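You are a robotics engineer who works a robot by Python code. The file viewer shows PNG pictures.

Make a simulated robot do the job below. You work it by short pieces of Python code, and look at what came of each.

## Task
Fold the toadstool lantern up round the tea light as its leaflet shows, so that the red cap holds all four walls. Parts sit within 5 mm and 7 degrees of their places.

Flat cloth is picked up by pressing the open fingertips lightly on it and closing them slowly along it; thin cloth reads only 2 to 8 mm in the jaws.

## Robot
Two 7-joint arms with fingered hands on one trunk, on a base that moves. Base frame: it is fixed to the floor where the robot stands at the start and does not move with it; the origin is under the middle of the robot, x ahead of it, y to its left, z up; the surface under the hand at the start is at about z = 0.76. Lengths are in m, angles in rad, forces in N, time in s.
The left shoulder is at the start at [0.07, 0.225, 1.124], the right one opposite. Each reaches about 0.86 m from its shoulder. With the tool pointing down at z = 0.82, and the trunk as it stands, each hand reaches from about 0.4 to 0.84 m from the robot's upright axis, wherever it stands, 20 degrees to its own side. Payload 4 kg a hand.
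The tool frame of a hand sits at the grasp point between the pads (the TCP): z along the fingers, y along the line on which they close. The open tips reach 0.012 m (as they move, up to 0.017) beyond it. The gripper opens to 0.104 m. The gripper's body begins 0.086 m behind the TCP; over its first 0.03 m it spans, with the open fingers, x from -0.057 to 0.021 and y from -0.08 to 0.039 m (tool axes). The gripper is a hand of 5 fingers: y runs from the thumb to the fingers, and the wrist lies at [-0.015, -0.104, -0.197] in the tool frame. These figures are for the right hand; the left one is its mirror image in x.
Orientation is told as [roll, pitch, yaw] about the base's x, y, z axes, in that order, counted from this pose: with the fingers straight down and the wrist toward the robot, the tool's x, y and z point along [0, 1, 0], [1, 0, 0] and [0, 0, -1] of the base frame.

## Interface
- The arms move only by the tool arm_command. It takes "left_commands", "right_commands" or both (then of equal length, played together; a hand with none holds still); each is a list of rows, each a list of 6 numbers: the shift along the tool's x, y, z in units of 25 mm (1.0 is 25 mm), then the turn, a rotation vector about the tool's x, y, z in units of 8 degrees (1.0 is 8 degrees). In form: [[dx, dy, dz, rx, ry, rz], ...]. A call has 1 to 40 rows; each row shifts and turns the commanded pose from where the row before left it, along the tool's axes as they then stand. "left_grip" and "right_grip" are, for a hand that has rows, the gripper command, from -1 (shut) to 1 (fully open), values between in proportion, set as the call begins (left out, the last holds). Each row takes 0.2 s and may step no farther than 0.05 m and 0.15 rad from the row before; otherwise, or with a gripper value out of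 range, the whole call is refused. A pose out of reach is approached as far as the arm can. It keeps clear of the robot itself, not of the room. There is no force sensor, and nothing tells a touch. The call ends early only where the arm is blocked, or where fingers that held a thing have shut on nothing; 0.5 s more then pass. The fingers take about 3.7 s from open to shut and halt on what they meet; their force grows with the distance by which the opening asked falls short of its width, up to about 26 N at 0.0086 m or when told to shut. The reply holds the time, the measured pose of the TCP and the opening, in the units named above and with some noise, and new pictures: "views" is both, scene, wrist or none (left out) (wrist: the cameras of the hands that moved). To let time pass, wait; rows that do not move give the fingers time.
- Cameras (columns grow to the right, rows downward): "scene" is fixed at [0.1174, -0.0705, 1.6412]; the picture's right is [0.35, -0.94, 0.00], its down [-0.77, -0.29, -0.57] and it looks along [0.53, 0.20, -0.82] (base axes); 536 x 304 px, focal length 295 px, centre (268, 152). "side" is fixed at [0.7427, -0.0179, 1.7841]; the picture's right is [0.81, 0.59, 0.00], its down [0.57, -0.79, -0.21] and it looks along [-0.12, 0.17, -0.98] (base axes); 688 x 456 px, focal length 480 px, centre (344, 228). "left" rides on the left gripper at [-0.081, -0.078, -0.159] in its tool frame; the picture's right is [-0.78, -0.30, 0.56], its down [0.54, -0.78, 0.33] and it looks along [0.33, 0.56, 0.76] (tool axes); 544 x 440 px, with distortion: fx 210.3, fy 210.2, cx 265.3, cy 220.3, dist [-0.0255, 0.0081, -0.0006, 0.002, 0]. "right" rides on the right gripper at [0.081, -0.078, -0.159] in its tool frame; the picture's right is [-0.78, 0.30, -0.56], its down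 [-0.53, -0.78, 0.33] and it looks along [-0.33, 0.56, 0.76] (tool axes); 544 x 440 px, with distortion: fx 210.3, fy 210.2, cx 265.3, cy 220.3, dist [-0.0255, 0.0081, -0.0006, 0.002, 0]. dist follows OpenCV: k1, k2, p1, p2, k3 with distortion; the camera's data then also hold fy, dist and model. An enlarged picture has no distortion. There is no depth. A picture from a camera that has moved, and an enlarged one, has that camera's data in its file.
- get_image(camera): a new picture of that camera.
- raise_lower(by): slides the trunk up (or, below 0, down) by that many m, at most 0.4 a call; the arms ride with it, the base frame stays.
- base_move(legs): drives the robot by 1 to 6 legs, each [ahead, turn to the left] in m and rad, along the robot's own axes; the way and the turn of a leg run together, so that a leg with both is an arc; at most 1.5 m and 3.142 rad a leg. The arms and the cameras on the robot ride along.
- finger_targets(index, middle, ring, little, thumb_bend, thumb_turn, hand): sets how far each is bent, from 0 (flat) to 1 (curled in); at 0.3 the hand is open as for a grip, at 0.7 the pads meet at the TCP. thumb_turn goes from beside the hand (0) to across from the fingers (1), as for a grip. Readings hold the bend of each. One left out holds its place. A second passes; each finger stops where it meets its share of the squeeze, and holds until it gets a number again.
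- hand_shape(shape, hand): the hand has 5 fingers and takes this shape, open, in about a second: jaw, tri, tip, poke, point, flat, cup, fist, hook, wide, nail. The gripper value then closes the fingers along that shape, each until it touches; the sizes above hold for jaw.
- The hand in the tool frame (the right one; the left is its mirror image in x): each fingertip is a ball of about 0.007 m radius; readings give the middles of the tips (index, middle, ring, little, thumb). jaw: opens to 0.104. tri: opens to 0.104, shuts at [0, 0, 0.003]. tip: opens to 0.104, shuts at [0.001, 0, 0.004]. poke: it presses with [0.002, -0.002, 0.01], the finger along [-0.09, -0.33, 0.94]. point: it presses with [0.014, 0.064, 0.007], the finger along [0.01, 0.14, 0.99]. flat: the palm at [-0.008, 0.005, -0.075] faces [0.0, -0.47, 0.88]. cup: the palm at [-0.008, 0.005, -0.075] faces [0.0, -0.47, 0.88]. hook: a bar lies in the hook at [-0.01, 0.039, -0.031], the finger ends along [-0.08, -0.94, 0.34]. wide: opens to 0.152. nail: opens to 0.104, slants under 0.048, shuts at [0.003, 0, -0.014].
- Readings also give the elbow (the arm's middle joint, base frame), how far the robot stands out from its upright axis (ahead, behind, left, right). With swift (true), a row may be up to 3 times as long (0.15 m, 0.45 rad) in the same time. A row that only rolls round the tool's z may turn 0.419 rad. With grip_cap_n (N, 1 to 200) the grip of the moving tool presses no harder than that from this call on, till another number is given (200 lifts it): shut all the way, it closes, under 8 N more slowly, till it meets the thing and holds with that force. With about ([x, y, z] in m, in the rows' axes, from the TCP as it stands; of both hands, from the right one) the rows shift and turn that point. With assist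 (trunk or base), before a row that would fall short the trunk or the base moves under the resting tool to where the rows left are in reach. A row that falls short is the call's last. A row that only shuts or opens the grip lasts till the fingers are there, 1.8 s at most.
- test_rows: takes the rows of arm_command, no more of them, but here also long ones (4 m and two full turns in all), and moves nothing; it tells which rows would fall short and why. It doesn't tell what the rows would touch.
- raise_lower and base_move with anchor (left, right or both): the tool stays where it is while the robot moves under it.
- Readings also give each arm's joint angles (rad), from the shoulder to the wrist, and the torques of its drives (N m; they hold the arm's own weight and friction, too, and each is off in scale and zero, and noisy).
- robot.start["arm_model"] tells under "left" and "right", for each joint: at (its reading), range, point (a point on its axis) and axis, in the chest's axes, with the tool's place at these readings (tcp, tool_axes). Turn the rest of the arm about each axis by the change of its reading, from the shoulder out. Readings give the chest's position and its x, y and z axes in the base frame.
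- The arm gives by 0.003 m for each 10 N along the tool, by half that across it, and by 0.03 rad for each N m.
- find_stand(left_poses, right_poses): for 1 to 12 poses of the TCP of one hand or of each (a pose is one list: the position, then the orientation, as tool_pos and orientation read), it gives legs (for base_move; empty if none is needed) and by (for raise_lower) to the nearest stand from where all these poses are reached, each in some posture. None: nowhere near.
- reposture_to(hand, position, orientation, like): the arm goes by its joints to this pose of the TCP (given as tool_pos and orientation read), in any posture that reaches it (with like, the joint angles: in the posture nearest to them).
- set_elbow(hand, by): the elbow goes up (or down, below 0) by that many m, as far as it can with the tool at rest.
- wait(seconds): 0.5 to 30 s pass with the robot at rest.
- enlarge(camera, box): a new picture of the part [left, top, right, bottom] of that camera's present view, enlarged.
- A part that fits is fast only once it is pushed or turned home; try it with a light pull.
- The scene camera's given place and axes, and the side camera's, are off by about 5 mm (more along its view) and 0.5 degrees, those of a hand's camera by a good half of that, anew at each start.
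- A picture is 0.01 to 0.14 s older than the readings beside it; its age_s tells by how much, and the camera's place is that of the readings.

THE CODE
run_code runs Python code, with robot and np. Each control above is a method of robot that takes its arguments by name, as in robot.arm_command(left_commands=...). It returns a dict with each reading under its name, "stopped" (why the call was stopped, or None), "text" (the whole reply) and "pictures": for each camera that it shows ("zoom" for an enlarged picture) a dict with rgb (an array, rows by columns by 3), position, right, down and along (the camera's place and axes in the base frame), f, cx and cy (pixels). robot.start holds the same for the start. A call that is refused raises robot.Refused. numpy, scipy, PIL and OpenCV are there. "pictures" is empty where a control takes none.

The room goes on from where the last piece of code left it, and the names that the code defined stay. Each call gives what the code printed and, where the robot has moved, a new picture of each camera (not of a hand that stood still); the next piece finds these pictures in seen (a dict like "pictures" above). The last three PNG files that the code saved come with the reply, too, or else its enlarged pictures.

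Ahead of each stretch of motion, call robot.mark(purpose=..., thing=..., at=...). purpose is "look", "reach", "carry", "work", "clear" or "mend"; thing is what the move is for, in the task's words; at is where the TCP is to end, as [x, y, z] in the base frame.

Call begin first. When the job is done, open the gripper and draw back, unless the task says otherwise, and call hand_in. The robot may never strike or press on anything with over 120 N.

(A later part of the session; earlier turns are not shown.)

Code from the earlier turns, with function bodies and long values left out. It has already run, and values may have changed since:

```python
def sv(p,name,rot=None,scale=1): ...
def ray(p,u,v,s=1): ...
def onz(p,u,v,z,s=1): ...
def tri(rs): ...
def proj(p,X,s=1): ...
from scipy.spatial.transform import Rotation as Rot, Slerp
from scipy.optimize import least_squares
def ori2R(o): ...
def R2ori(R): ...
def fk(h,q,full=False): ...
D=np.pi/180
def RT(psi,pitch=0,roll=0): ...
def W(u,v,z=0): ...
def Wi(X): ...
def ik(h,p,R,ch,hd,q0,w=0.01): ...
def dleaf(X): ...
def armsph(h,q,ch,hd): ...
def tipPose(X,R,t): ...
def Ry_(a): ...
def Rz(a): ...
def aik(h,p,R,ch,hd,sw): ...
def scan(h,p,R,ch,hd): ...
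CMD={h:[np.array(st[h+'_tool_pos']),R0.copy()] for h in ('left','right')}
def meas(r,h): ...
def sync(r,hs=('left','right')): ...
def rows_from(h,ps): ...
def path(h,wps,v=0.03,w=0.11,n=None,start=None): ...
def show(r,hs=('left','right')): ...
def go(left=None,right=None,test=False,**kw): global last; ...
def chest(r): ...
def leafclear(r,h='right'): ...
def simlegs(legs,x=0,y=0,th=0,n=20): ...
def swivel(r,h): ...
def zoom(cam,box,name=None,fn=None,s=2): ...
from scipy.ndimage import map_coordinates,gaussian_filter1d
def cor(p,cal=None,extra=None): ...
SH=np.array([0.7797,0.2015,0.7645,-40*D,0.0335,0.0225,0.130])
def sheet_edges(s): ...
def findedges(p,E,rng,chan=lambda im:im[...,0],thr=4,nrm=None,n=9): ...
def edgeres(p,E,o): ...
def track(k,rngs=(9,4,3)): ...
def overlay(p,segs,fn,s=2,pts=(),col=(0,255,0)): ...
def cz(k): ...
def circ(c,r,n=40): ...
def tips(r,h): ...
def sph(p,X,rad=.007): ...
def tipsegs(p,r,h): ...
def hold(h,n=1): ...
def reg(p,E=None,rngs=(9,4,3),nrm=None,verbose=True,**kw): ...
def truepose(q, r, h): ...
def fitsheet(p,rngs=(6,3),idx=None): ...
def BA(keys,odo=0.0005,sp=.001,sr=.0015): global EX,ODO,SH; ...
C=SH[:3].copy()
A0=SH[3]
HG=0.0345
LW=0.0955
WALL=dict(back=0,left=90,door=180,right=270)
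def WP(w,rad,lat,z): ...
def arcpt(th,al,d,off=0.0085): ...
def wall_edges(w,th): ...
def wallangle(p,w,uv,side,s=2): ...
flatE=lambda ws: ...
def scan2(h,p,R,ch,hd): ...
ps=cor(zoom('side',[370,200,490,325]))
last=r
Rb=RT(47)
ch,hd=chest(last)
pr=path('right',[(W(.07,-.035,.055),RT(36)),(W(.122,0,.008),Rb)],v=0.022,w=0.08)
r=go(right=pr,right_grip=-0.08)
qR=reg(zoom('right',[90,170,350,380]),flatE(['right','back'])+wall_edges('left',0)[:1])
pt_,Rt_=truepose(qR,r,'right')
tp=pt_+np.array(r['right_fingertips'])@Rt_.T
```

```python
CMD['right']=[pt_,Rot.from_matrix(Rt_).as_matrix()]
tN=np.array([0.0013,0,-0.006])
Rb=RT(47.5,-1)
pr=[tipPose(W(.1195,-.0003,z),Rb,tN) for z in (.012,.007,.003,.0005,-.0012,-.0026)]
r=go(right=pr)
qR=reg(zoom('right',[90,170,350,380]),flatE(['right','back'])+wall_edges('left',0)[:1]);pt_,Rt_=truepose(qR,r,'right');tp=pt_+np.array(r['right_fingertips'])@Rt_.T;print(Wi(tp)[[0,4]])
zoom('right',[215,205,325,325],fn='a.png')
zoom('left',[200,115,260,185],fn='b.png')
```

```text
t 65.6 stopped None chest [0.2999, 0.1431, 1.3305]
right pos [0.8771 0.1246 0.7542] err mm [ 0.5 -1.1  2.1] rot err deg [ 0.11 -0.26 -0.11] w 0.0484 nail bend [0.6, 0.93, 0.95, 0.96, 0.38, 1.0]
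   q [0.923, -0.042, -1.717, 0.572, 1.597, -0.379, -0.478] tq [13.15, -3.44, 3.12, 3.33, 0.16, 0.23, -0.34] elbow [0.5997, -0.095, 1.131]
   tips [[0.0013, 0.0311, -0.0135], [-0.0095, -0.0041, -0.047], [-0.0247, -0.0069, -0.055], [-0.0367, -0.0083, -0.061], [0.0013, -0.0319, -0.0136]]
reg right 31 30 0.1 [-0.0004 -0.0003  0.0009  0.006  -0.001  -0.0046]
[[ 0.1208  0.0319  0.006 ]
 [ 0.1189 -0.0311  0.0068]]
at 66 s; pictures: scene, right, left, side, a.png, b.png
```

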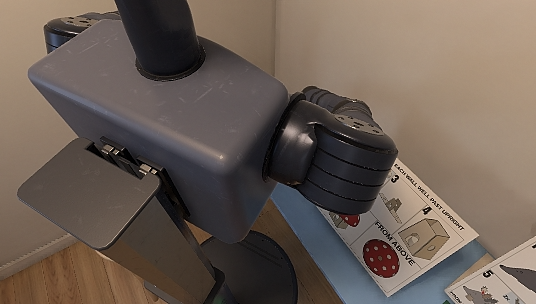

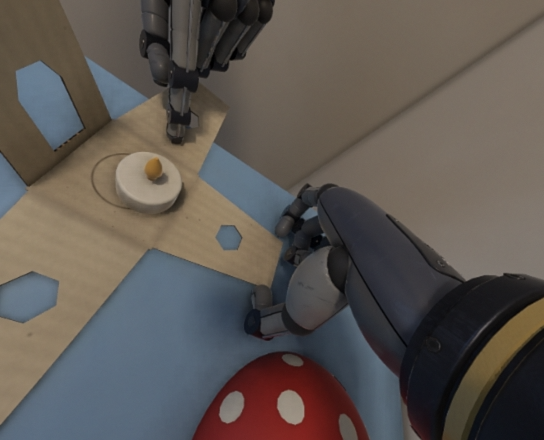

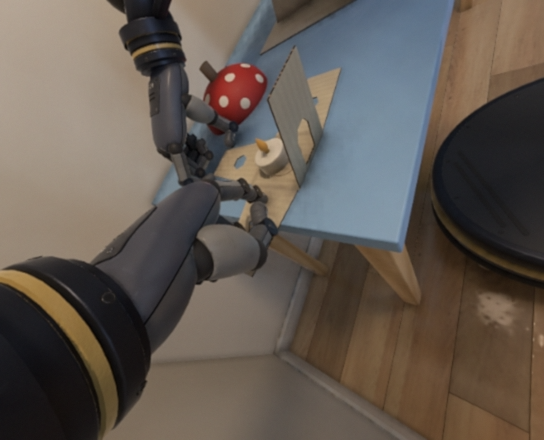

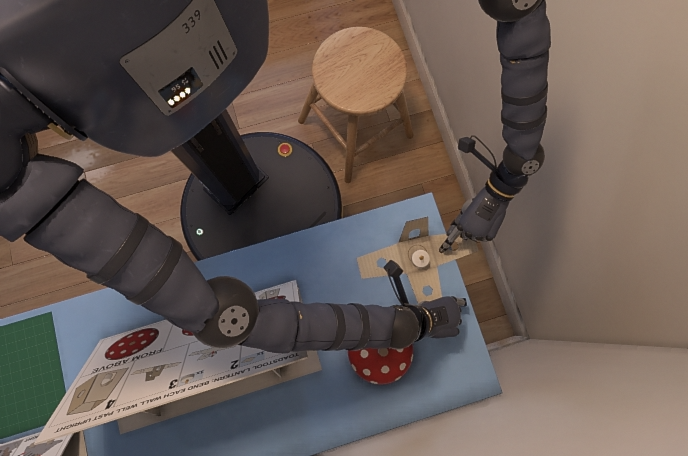

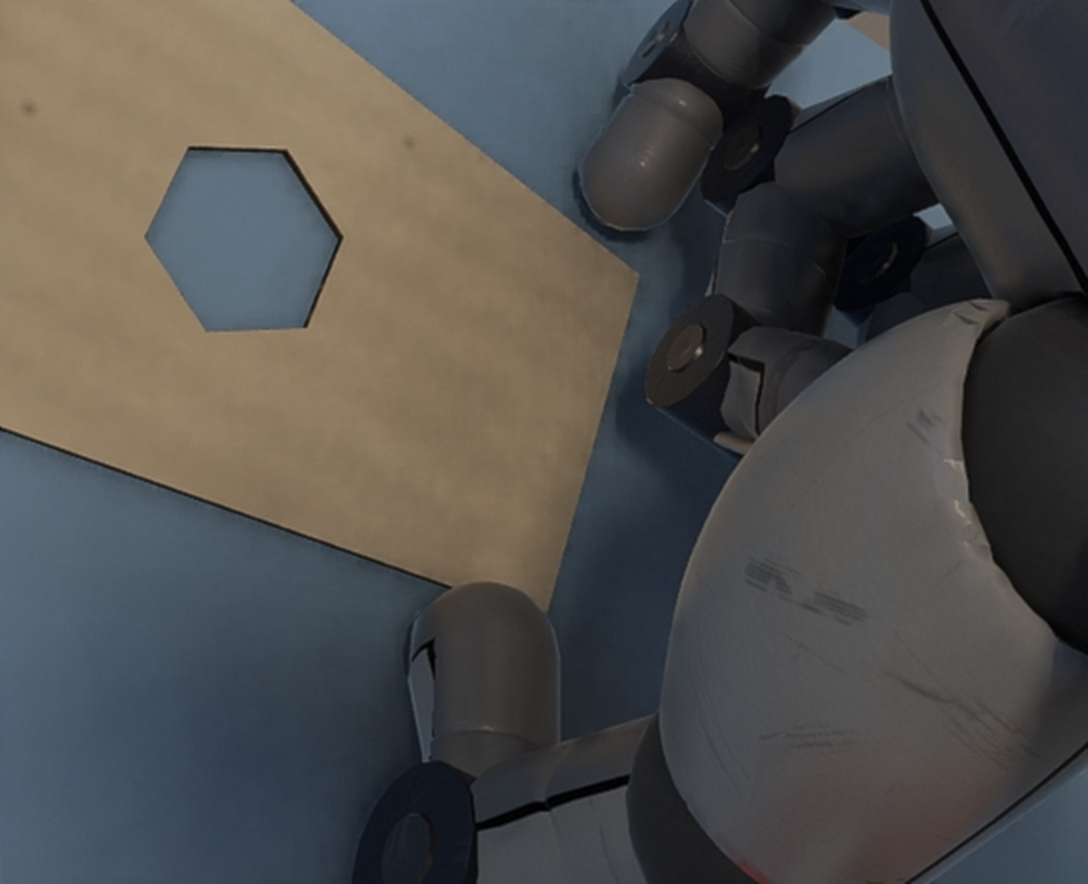

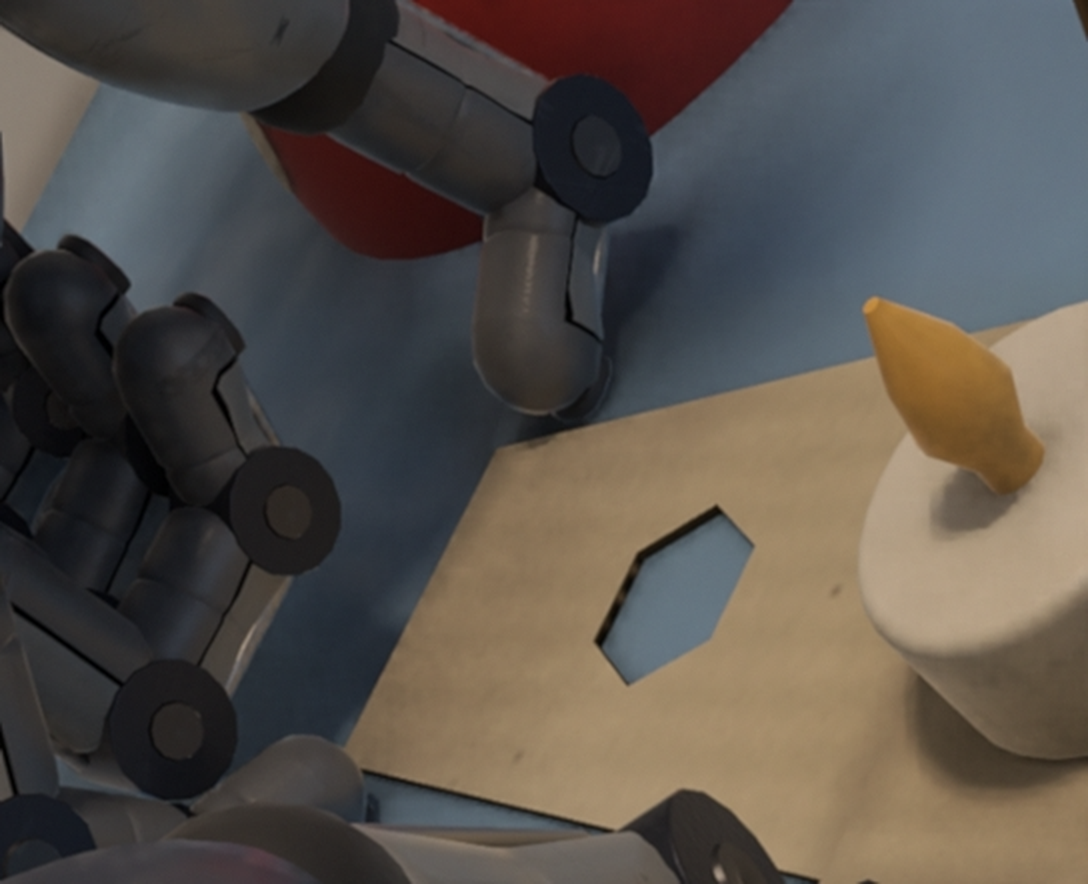

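```python
r=go(right=hold('right'),right_grip=-1,grip_cap_n=5);show(r,['left'])
zoom('right',[215,205,325,325],fn='a.png')
zoom('left',[200,115,260,185],fn='b.png')
```

```text
t 66.7 stopped None chest [0.3, 0.1432, 1.3304]
right pos [0.8772 0.1246 0.7538] err mm [ 0.6 -1.1  1.7] rot err deg [ 0.15 -0.21 -0.12] w 0.0429 nail bend [0.63, 0.96, 0.98, 0.99, 0.42, 1.0]
   q [0.923, -0.042, -1.716, 0.571, 1.599, -0.377, -0.483] tq [13.26, -3.62, 2.87, 3.61, 0.27, 0.25, -0.25] elbow [0.6035, -0.0906, 1.1319]
   tips [[0.0011, 0.0274, -0.0146], [-0.0088, -0.0045, -0.0515], [-0.0245, -0.0073, -0.0607], [-0.0367, -0.0077, -0.0669], [0.0014, -0.0288, -0.0149]]
t 66.7 stopped None chest [0.3, 0.1432, 1.3304]
left pos [0.8314 0.3071 0.7621] err mm [1.9 0.1 2.1] rot err deg [-0.27 -0.02  0.09] w 0.0962 point bend [0.29, 1.0, 1.0, 1.0, 0.98, 0.87]
   q [1.089, 0.644, -2.143, 0.983, -0.096, 0.602, 1.052] tq [13.95, 3.25, 3.34, -1.24, 0.05, -0.07, -0.05] elbow [0.6637, 0.5064, 1.1942]
   tips [[-0.0141, 0.0633, -0.0003], [0.0082, -0.0072, -0.0578], [0.0247, -0.01, -0.0631], [0.0371, -0.0082, -0.0676], [-0.0179, 0.0313, -0.0269]]
at 67 s; pictures: scene, right, side, a.png, b.png
```

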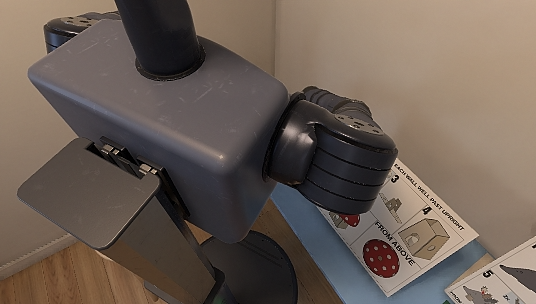

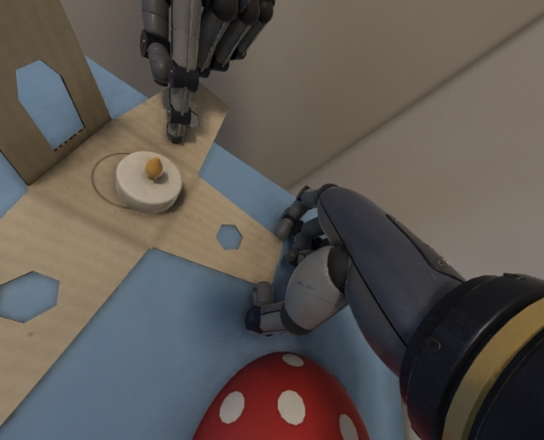

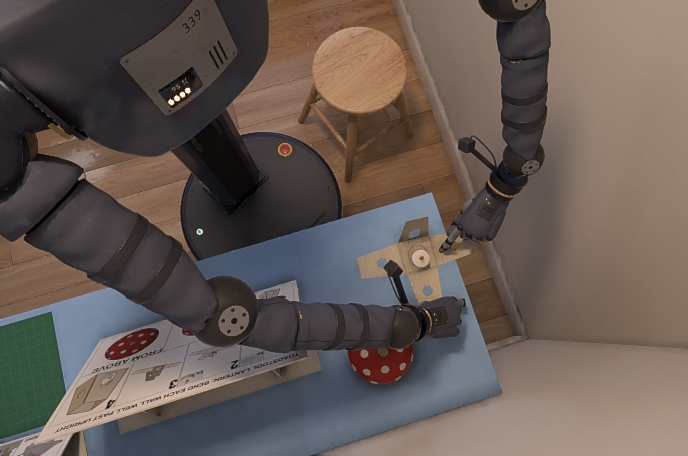

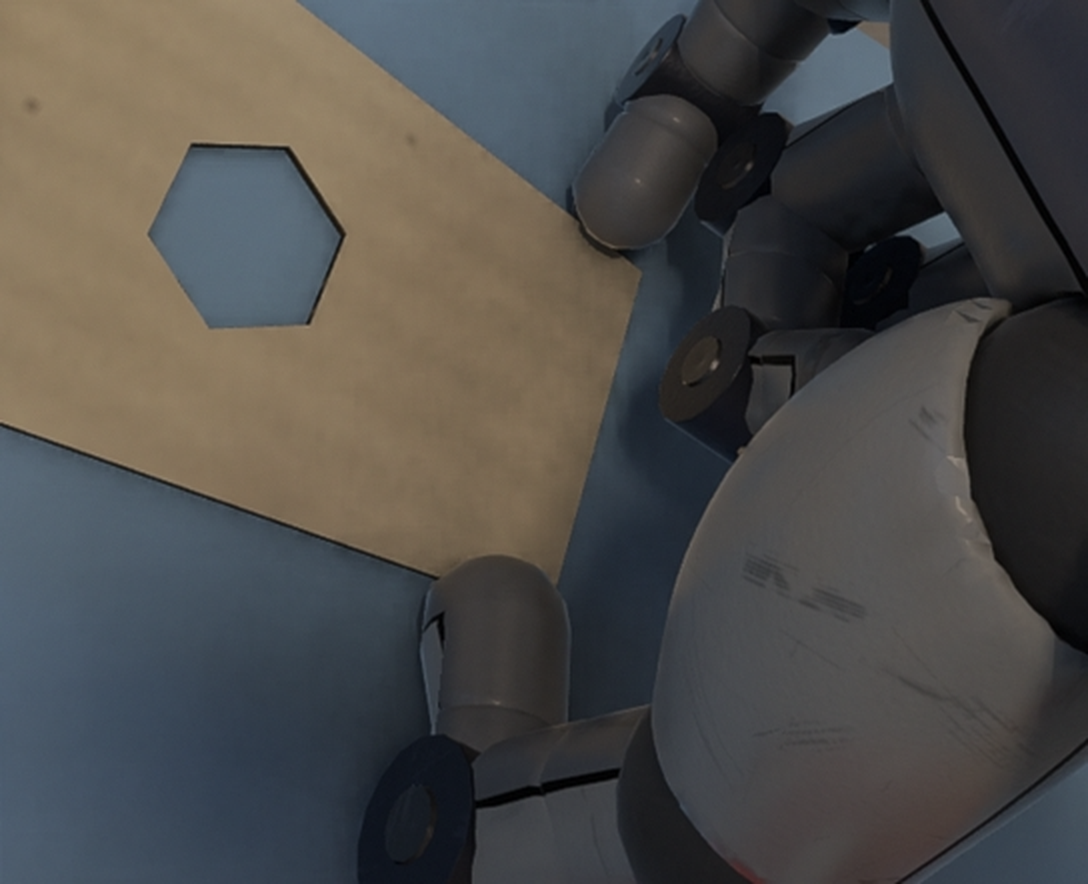

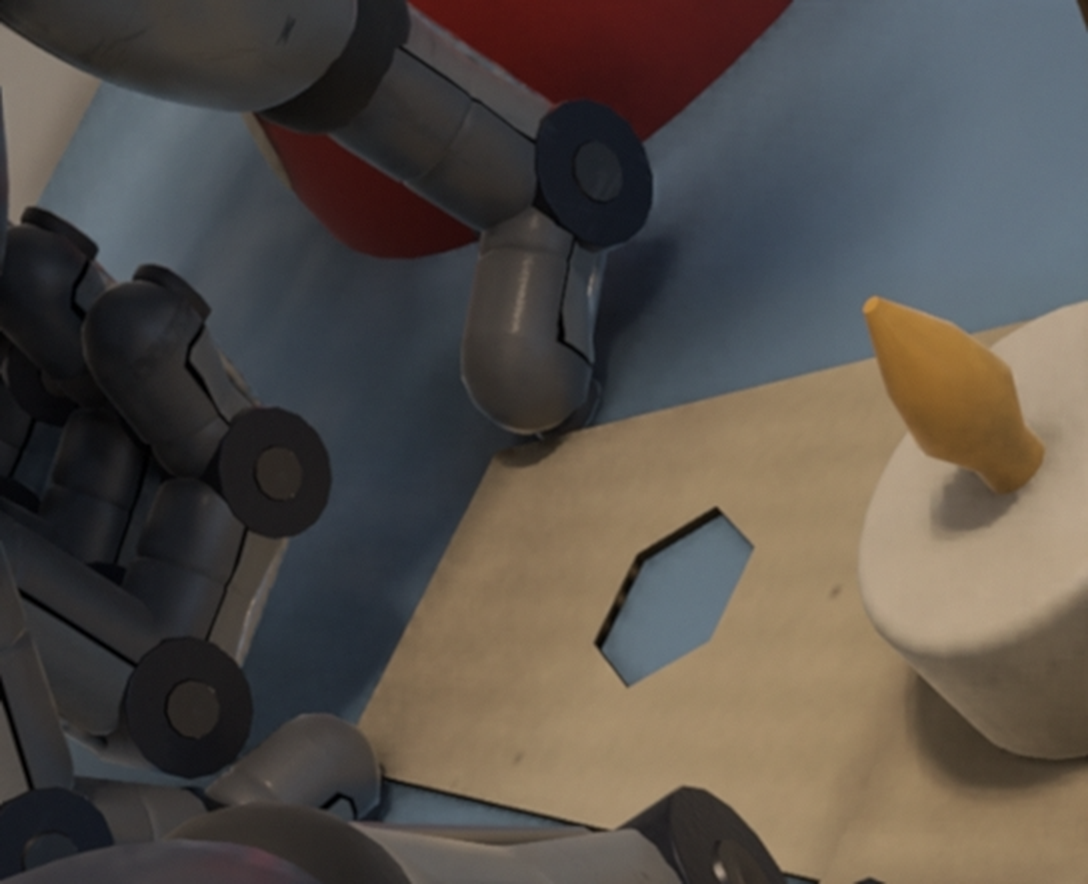

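```python
qR=reg(zoom('right',[90,170,350,380]),flatE(['right','back'])+wall_edges('left',0)[:1]);pt_,Rt_=truepose(qR,last,'right')
tN=np.array([0.0013,0,-0.007]);P0=Wi(pt_+Rt_@tN);Pc=Wi(CMD['right'][0]+CMD['right'][1]@tN);print(P0,Pc)
def swing(w,rad,lat,R0_,ths,frac,z0=-0.0008):
    ax=Rz(A0+WALL[w]*D)@np.array([0,-1.,0]);o=[]
    for th in ths:
        ro=frac(th) if callable(frac) else frac*th
        R=Rot.from_rotvec(ax*ro*D).as_matrix()@R0_
        o.append(tipPose(WP(w,HG+rad*np.cos(th*D),lat,z0+rad*np.sin(th*D)),R,tN))
    return o
ths=[1,3,6.5,11,16,22,28,34,40,46,52,58,64,70,75,79,82,83]
pr=swing('back',P0[0]-HG,Pc[1],CMD['right'][1],ths,0.68)
for pp in pr[::3]: print(scan2('right',*pp,ch,hd))
go(right=pr,test=True)
robot.mark(purpose='work',thing='back wall',at=pr[-1][0].tolist())
r=go(right=pr);print(swivel(r,'right'))
zoom('left',[190,70,350,220],fn='b.png');zoom('right',[150,170,350,360],fn='a.png')
```

```text
reg right 30 30 0.1 [-0.0005 -0.0005  0.0005  0.0037 -0.0014 -0.0035]
[ 0.1198  0.0003 -0.0004] [ 0.1195 -0.0003 -0.0016]
   59   53   48   43   38   33   29   26   24   23   23   24   26   29  L=0.624
  lim   69   62   55   48   42   37   32   29   27   26   27   30   35  L=0.605
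  lim   99   91   83   74   67   60   54   49   46   45   46   49   55  L=0.576
  lim  134  125  116  107   98   90   82   77   72   70   70   72   79  L=0.555
  lim  167  158  149  139  129  119  109   96   87   82   86   94  101  L=0.546
  lim  191  182  172  162  151  140  123  110  100   95   96  104  117  L=0.551
18 rows: every row is in reach
right fingertips at the last pose, as now bent (base frame): [[0.835, 0.199, 0.849], [0.794, 0.192, 0.878], [0.793, 0.188, 0.895], [0.793, 0.187, 0.908], [0.796, 0.157, 0.848]]
t 69.9 stopped stopped in row 11 (right hand): the held thing left the tool; the commanded pose is now the measured one chest [0.3002, 0.143, 1.3294]
right pos [0.8574 0.1422 0.8225] err mm [ 33.5 -28.5 -19.3] rot err deg [14.11 16.09 -0.38] w 0.012 nail bend [0.74, 0.93, 0.95, 0.96, 0.5, 1.0]
   q [0.927, 0.045, -1.799, 1.201, 0.021, -0.909, 0.738] tq [13.14, -4.27, 5.37, 5.23, -0.37, -0.14, -0.28] elbow [0.5981, -0.1201, 1.1269]
   tips [[0.0042, 0.0111, -0.0126], [-0.0087, -0.0042, -0.0475], [-0.0254, -0.0066, -0.055], [-0.0347, -0.0078, -0.0617], [0.0019, -0.0152, -0.0149]]
time: 69.9
left_tool_pos: [0.8313, 0.3068, 0.7627]
left_orientation: [-0.002, -0.098, -1.484]
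left_grip_width: 0.0962
left_shape: point
left_bend: [0.29, 1.0, 1.0, 1.0, 0.98, 0.87]
left_fingertips: [[-0.0132, 0.0614, -0.0002], [0.0082, -0.0072, -0.0578], [0.0247, -0.01, -0.0631], [0.0371, -0.0082, -0.0676], [-0.0179, 0.0313, -0.0269]]
left_joint angles: [1.089, 0.648, -2.14, 0.986, -0.094, 0.607, 1.049]
left_joint torques: [15.37, 2.87, 4.18, -0.32, 0.29, 0.11, 0.01]
left_elbow: [0.6609, 0.5064, 1.1948]
right_tool_pos: [0.8574, 0.1422, 0.8225]
right_orientation: [-0.611, -0.01, 0.818]
right_grip_width: 0.012
right_shape: nail
right_bend: [0.74, 0.93, 0.95, 0.96, 0.5, 1.0]
right_fingertips: [
90
at 70 s; pictures: scene, right, left, side, b.png, a.png
```

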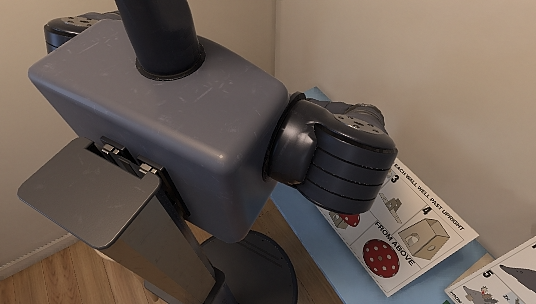

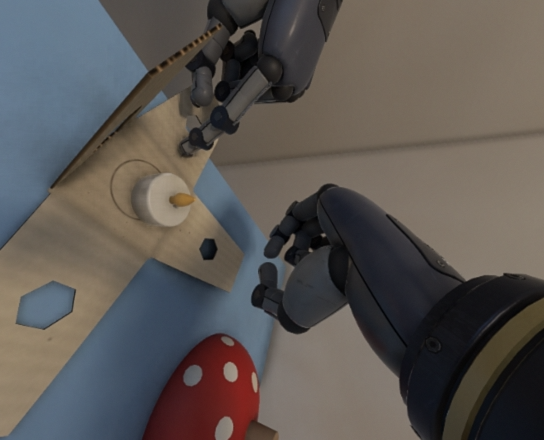

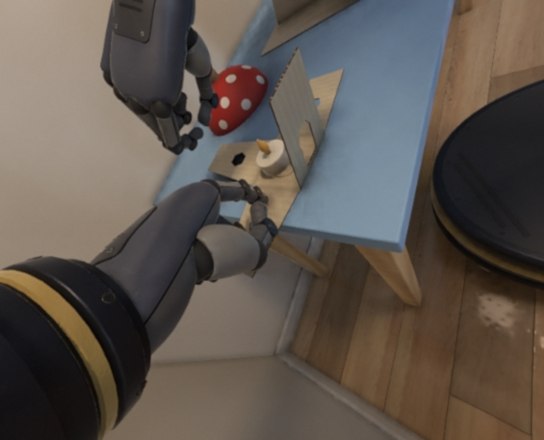

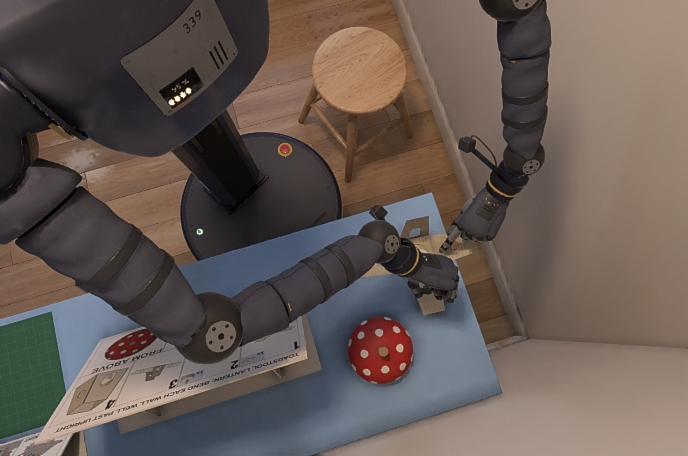

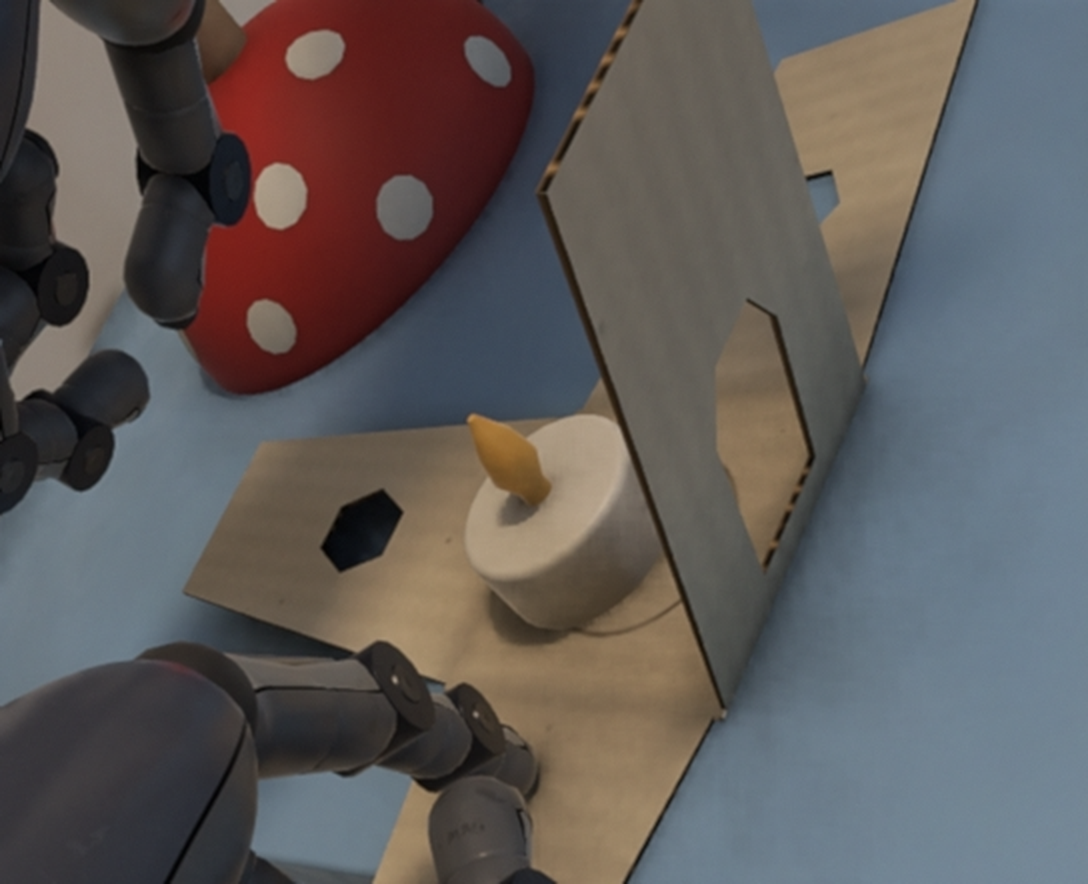

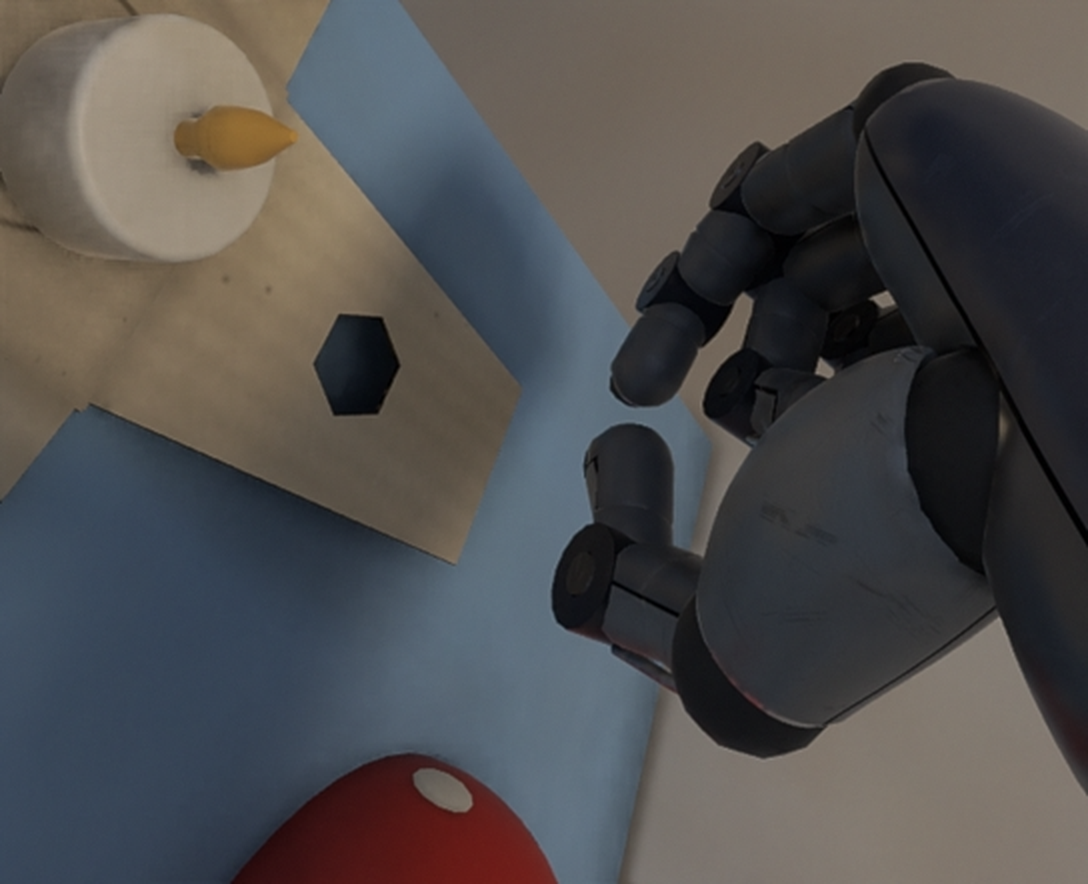

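```python
ANG=dict(back=17.,left=0.,door=75.,right=0.)
def model(x):
    E=[];N=[];c=np.array([x[0],x[1],C[2]])
    for k,w in enumerate(WALL):
        R=Rz(x[2]+WALL[w]*D);th=x[3+k]
        f=lambda s,l:c+R@np.array([HG+s*np.cos(th),l,s*np.sin(th)])+R@np.array([np.sin(th),0,np.cos(th)-1])*.0005*0
        E+=[(f(0,-SH[4]),f(LW,-SH[5])),(f(LW,-SH[5]),f(LW,SH[5])),(f(LW,SH[5]),f(0,SH[4]))]
    return E
def findany(p,E,rng,thr=2.5,n=9):
    im=np.asarray(p['rgb'],float);H,Wd=im.shape[:2];o=[]
    for i,(a,b) in enumerate(E):
        for t in np.linspace(.1,.9,n):
            X=a+(b-a)*t;u=proj(p,X);d=proj(p,X+(b-a)*.01)-u;d/=np.linalg.norm(d);nn=np.array([d[1],-d[0]])
            if not(rng+5<u[0]<Wd-rng-5 and rng+5<u[1]<H-rng-5): continue
            ss=np.arange(-rng-3,rng+3.01,.25);pr=np.array([map_coordinates(im[...,c],[u[1]+nn[1]*ss-.5,u[0]+nn[0]*ss-.5],order=1) for c in range(3)])
            g=np.linalg.norm(gaussian_filter1d(pr,4,order=1,axis=1),axis=0)*4;j=12+np.argmax(g[12:-12])
            if g[j]>thr and 12<j<len(ss)-13 and max(pr[0,j-12]-pr[2,j-12],pr[0,j+12]-pr[2,j+12])>10: o.append((i,*(u+nn*ss[j])))
    return np.array(o)
def fitall(ps,free=('back','left','door','right'),rngs=(7,4,2.5),setit=True):
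    global C,A0
    x0=np.r_[C[:2],A0,[ANG[w]*D for w in WALL]];x=np.r_[x0,np.zeros(6*len(ps))]
    wt=np.r_[1/.02,1/.02,1/.2,[1/.5 if w in free else 1e4 for w in WALL]]
    for rng in rngs:
        ob=[findany(cor(p,extra=x[7+6*i:13+6*i]),model(x),rng) for i,p in enumerate(ps)]
        def f(x):
            E=model(x);rs=[(x[:7]-x0)*wt]
            for i,p in enumerate(ps):
                e=x[7+6*i:13+6*i];hand=p['cam'] in('left','right')
                if len(ob[i]): r_=edgeres(cor(p,extra=e),E,ob[i]);rs.append(np.sign(r_)*np.sqrt(np.log1p((r_/.8)**2))*.7)
                rs+=[e[:3]/(.0012 if hand else .0002),e[3:]/(.003 if hand else .0001)]
            return np.concatenate(rs)
        x=least_squares(f,x,x_scale=.002).x
    print('shift mm',(Wi([x[0],x[1],C[2]])[:2]*1000).round(1),'yaw',round((x[2]-A0)/D,2),{w:round(x[3+k]/D,1) for k,w in enumerate(WALL)},[len(o) for o in ob],(x[7:]*1000).round(1))
    if setit:
        C=np.array([x[0],x[1],C[2]]);A0=x[2]
        for k,w in enumerate(WALL): ANG[w]=x[3+k]/D
    out=[]
    for i,p in enumerate(ps): q=cor(p,extra=x[7+6*i:13+6*i]);q['raw']=p;out.append(q)
    return out
def allE(): return sum([wall_edges(w,ANG[w]) for w in WALL],[])
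pL_=zoom('left',[190,40,360,230]);pR_=zoom('right',[10,10,330,380]);pS_=zoom('side',[350,200,490,325])
qL,qR,qS=fitall([pL_,pR_,pS_],free=('back','door'),rngs=(10,6,4,2.5))
overlay(qL,allE(),'a.png');overlay(qR,allE(),'b.png')
```

```text
shift mm [-0.3  0.5] yaw -1.28 {'back': np.float64(8.9), 'left': np.float64(0.0), 'door': np.float64(74.7), 'right': np.float64(0.0)} [77, 73, 64] [-1.  -0.8 -0.6 -1.3  1.8 -0.3 -0.5 -0.5 -0.6 -0.3 -0.8 -0.4  0.   0.  -0.  -0.   0.  -0. ]
at 70 s; pictures: a.png, b.png
```

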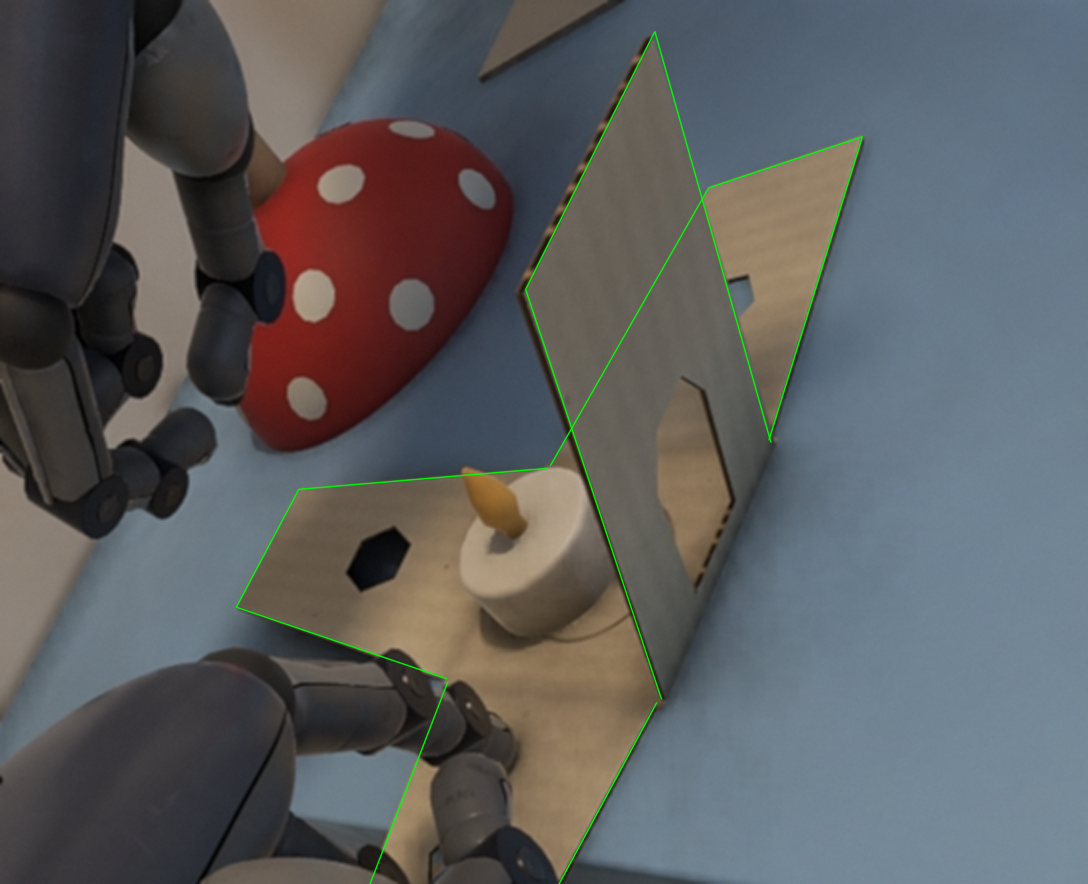

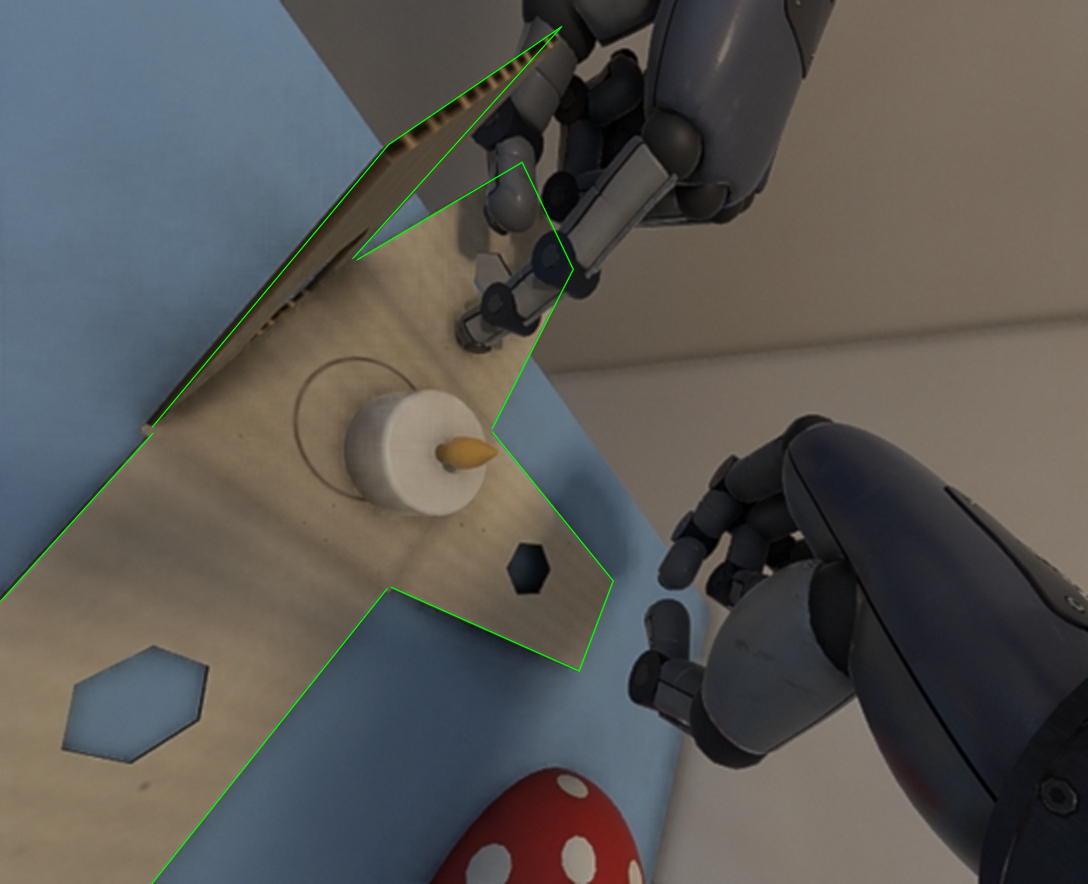

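```python
pt_,Rt_=truepose(qR,last,'right');CMD['right']=[pt_,Rot.from_matrix(Rt_).as_matrix()]
tB=np.array([0.002,0,-0.0138]);psb=A0/D+90
Rb=RT(psb,-0.5,-5)
pr=path('right',[tipPose(W(.128,0,.045),RT(psb,0,-16),tB),tipPose(W(.141,0,.02),RT(psb,0,-7),tB)],v=0.016,w=0.09)
pr+=[tipPose(W(u,0,z),Rb,tB) for u,z in [(.141,.013),(.140,.009),(.138,.0072),(.134,.0068),(.130,.0068),(.126,.007),(.124,.008)]]
for pp in pr[-9::2]: print(scan2('right',*pp,ch,hd))
go(right=pr,test=True)
robot.mark(purpose='reach',thing='back wall',at=pr[-1][0].tolist())
r=go(right=pr,right_grip=2*.031/.104-1);print(swivel(r,'right'))
pL_=zoom('left',[190,40,360,230]);pR_=zoom('right',[10,60,330,380])
qL,qR=fitall([pL_,pR_],free=('back','door'));pt_,Rt_=truepose(qR,last,'right');print(Wi(pt_+np.array(r['right_fingertips'])@Rt_.T)[[0,4]])
zoom('right',[215,205,325,325],fn='a.png')
zoom('left',[190,110,260,190],fn='b.png')
```

```text
64   58   51   44   37   32   27   22   19   17   17   18   21   26  L=0.608
   54   48   43   38   32   28   23   20   18   17   17   18   20   24  L=0.623
   54   49   43   38   33   29   25   22   20   19   19   20   22   25  L=0.625
   58   52   47   41   36   31   27   24   21   20   20   21   23   26  L=0.621
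   61   55   49   44   38   33   29   25   23   21   21   22   24   28  L=0.618
15 rows: every row is in reach
right fingertips at the last pose, as now bent (base frame): [[0.88, 0.128, 0.767], [0.881, 0.114, 0.802], [0.891, 0.102, 0.812], [0.898, 0.095, 0.82], [0.869, 0.113, 0.77]]
t 73.6 stopped None chest [0.3002, 0.1429, 1.3291]
right pos [0.8803 0.1208 0.7556] err mm [0.4 0.5 0.5] rot err deg [-0.1  -0.35  0.16] w 0.0316 nail bend [0.7, 0.93, 0.95, 0.96, 0.5, 1.0]
   q [0.962, -0.014, -1.841, 0.675, 1.353, -0.307, -0.182] tq [15.05, -3.75, 4.03, 3.21, 0.32, 0.52, -0.3] elbow [0.6086, -0.1021, 1.1329]
   tips [[0.0017, 0.0225, -0.0135], [-0.0087, -0.0042, -0.0475], [-0.0254, -0.0066, -0.055], [-0.0347, -0.0078, -0.0617], [0.0009, -0.0233, -0.0154]]
98
shift mm [-0.  0.] yaw -0.22 {'back': np.float64(10.8), 'left': np.float64(0.0), 'door': np.float64(74.2), 'right': np.float64(0.0)} [77, 59] [-0.1 -0.3 -0.3 -0.4 -0.7 -0.6 -0.4  0.2  0.7 -0.8 -0.2  1. ]
[[ 0.1242  0.0235  0.0072]
 [ 0.1251 -0.0223  0.0095]]
at 74 s; pictures: scene, right, side, a.png, b.png
```

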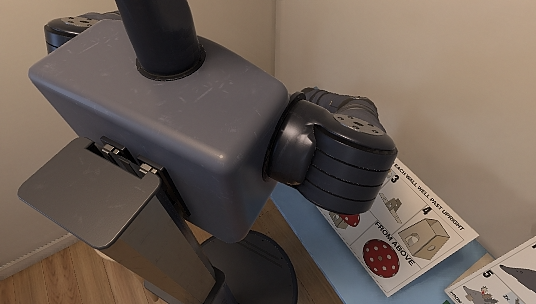

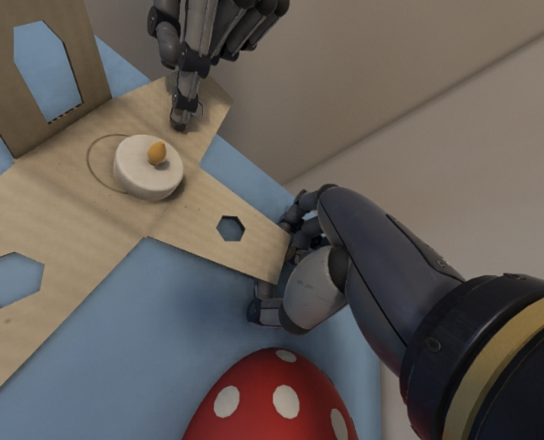

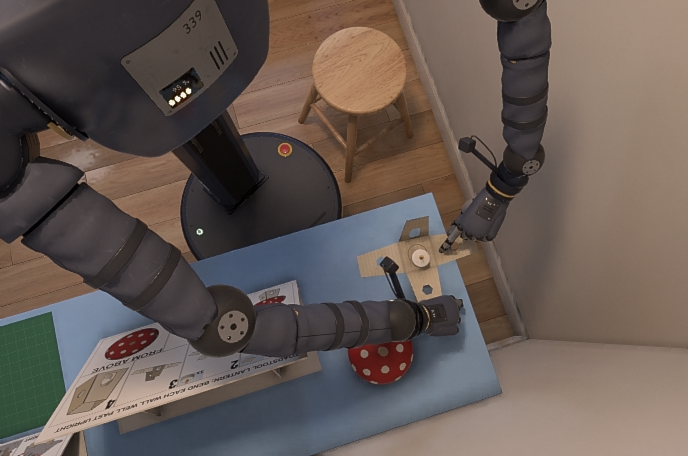

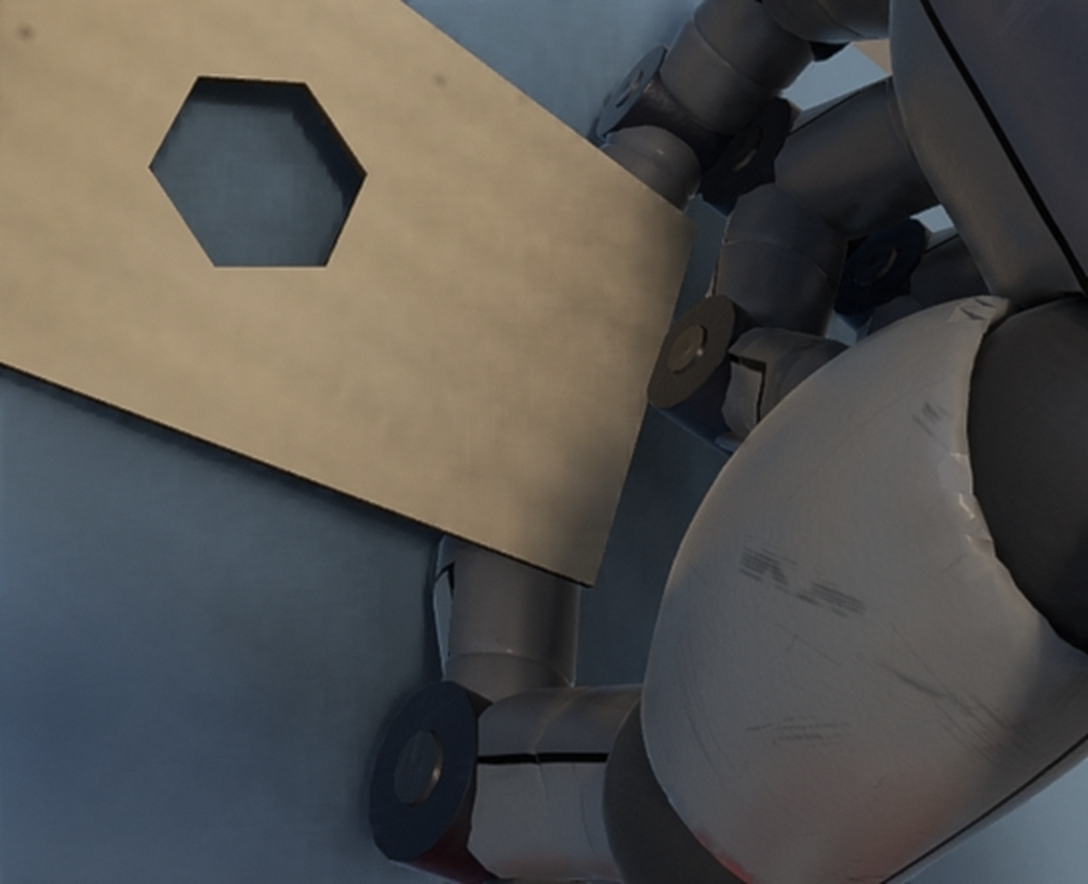

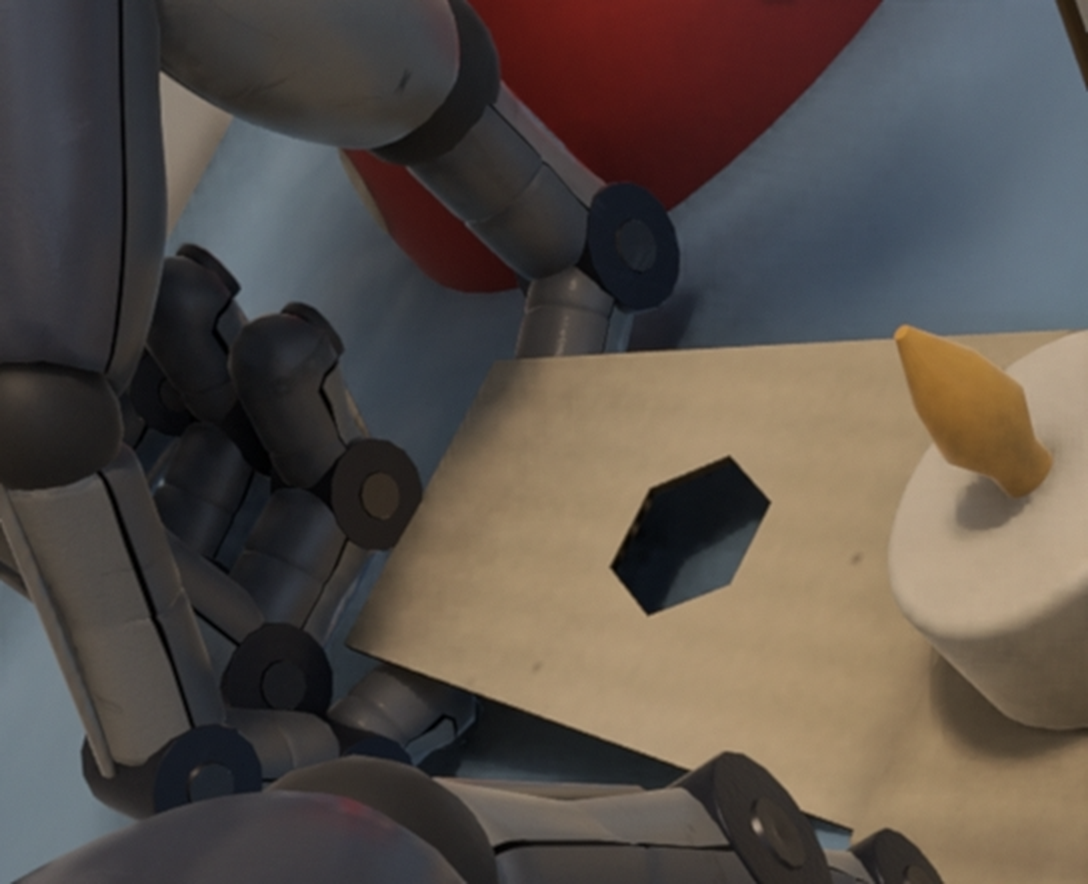

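```python
psb=A0/D+90
def ringpose(w,th,d,psi,roll,lat=0,pit=0,off=.009):
    a,z=arcpt(th,0,d,off);return tipPose(WP(w,a,lat,z),RT(psi,pit,roll),tB)
wps=[ringpose('back',th,np.interp(th,[12,25,50,80],[.006,.008,.008,.012]),psb,np.interp(th,[10,60,120],[-5,-3,4])) for th in [18,28,40,52,64,76,88,100,110,120,128]]
pr=path('right',wps,v=0.012,w=.08)
print(min(int(scan2('right',*pp,ch,hd).split()[11]) for pp in pr))
go(right=pr+[ringpose('back',140,.012,psb,5)],test=True)
robot.mark(purpose='work',thing='back wall',at=pr[-1][0].tolist())
r=go(right=pr,right_grip=2*.026/.104-1);show(r,['left'])
ANG['back']=128
pL_=zoom('left',[190,40,360,230]);pR_=zoom('right',[150,170,380,400])
qL,qR=fitall([pL_,pR_],free=('back','door'));overlay(qL,allE(),'a.png');overlay(qR,allE(),'b.png')
```

```text
19
21 rows: every row is in reach
right fingertips at the last pose, as now bent (base frame): [[0.783, 0.238, 0.821], [0.775, 0.209, 0.853], [0.786, 0.195, 0.86], [0.794, 0.187, 0.866], [0.753, 0.203, 0.822]]
t 78.1 stopped None chest [0.3001, 0.1431, 1.3291]
right pos [0.7791 0.2114 0.8182] err mm [0.6 0.4 0. ] rot err deg [ 0.06 -0.19 -0.25] w 0.0268 nail bend [0.71, 0.93, 0.95, 0.96, 0.5, 1.0]
   q [0.979, 0.099, -1.775, 1.251, 0.756, -0.56, 0.571] tq [12.47, -2.99, 5.9, 5.59, 0.08, 0.58, -0.29] elbow [0.6047, -0.1383, 1.1416]
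   tips [[0.0013, 0.0197, -0.0139], [-0.0087, -0.0042, -0.0475], [-0.0254, -0.0066, -0.055], [-0.0369, -0.0077, -0.0622], [0.0019, -0.0205, -0.015]]
t 78.1 stopped None chest [0.3001, 0.1431, 1.3291]
left pos [0.8307 0.3072 0.7618] err mm [1.2 0.2 1.8] rot err deg [-0.51  0.07 -0.04] w 0.0001 point bend [0.29, 1.0, 1.0, 1.0, 0.98, 0.87]
   q [1.093, 0.649, -2.142, 0.988, -0.096, 0.606, 1.051] tq [14.7, 2.08, 4.62, -0.92, 0.38, 0.18, -0.03] elbow [0.6626, 0.5093, 1.1907]
   tips [[-0.0139, 0.0623, -0.0001], [0.0082, -0.0072, -0.0578], [0.0247, -0.01, -0.0631], [0.0371, -0.0082, -0.0676], [-0.0179, 0.0313, -0.0269]]
shift mm [-3.4 -0.2] yaw -0.58 {'back': np.float64(126.4), 'left': np.float64(0.0), 'door': np.float64(75.7), 'right': np.float64(0.0)} [35, 42] [ 0.8 -0.4  0.1  1.2  1.4 -1.5  1.  -0.6 -0.2  0.6  1.4  0.6]
at 78 s; pictures: scene, right, side, a.png, b.png
```

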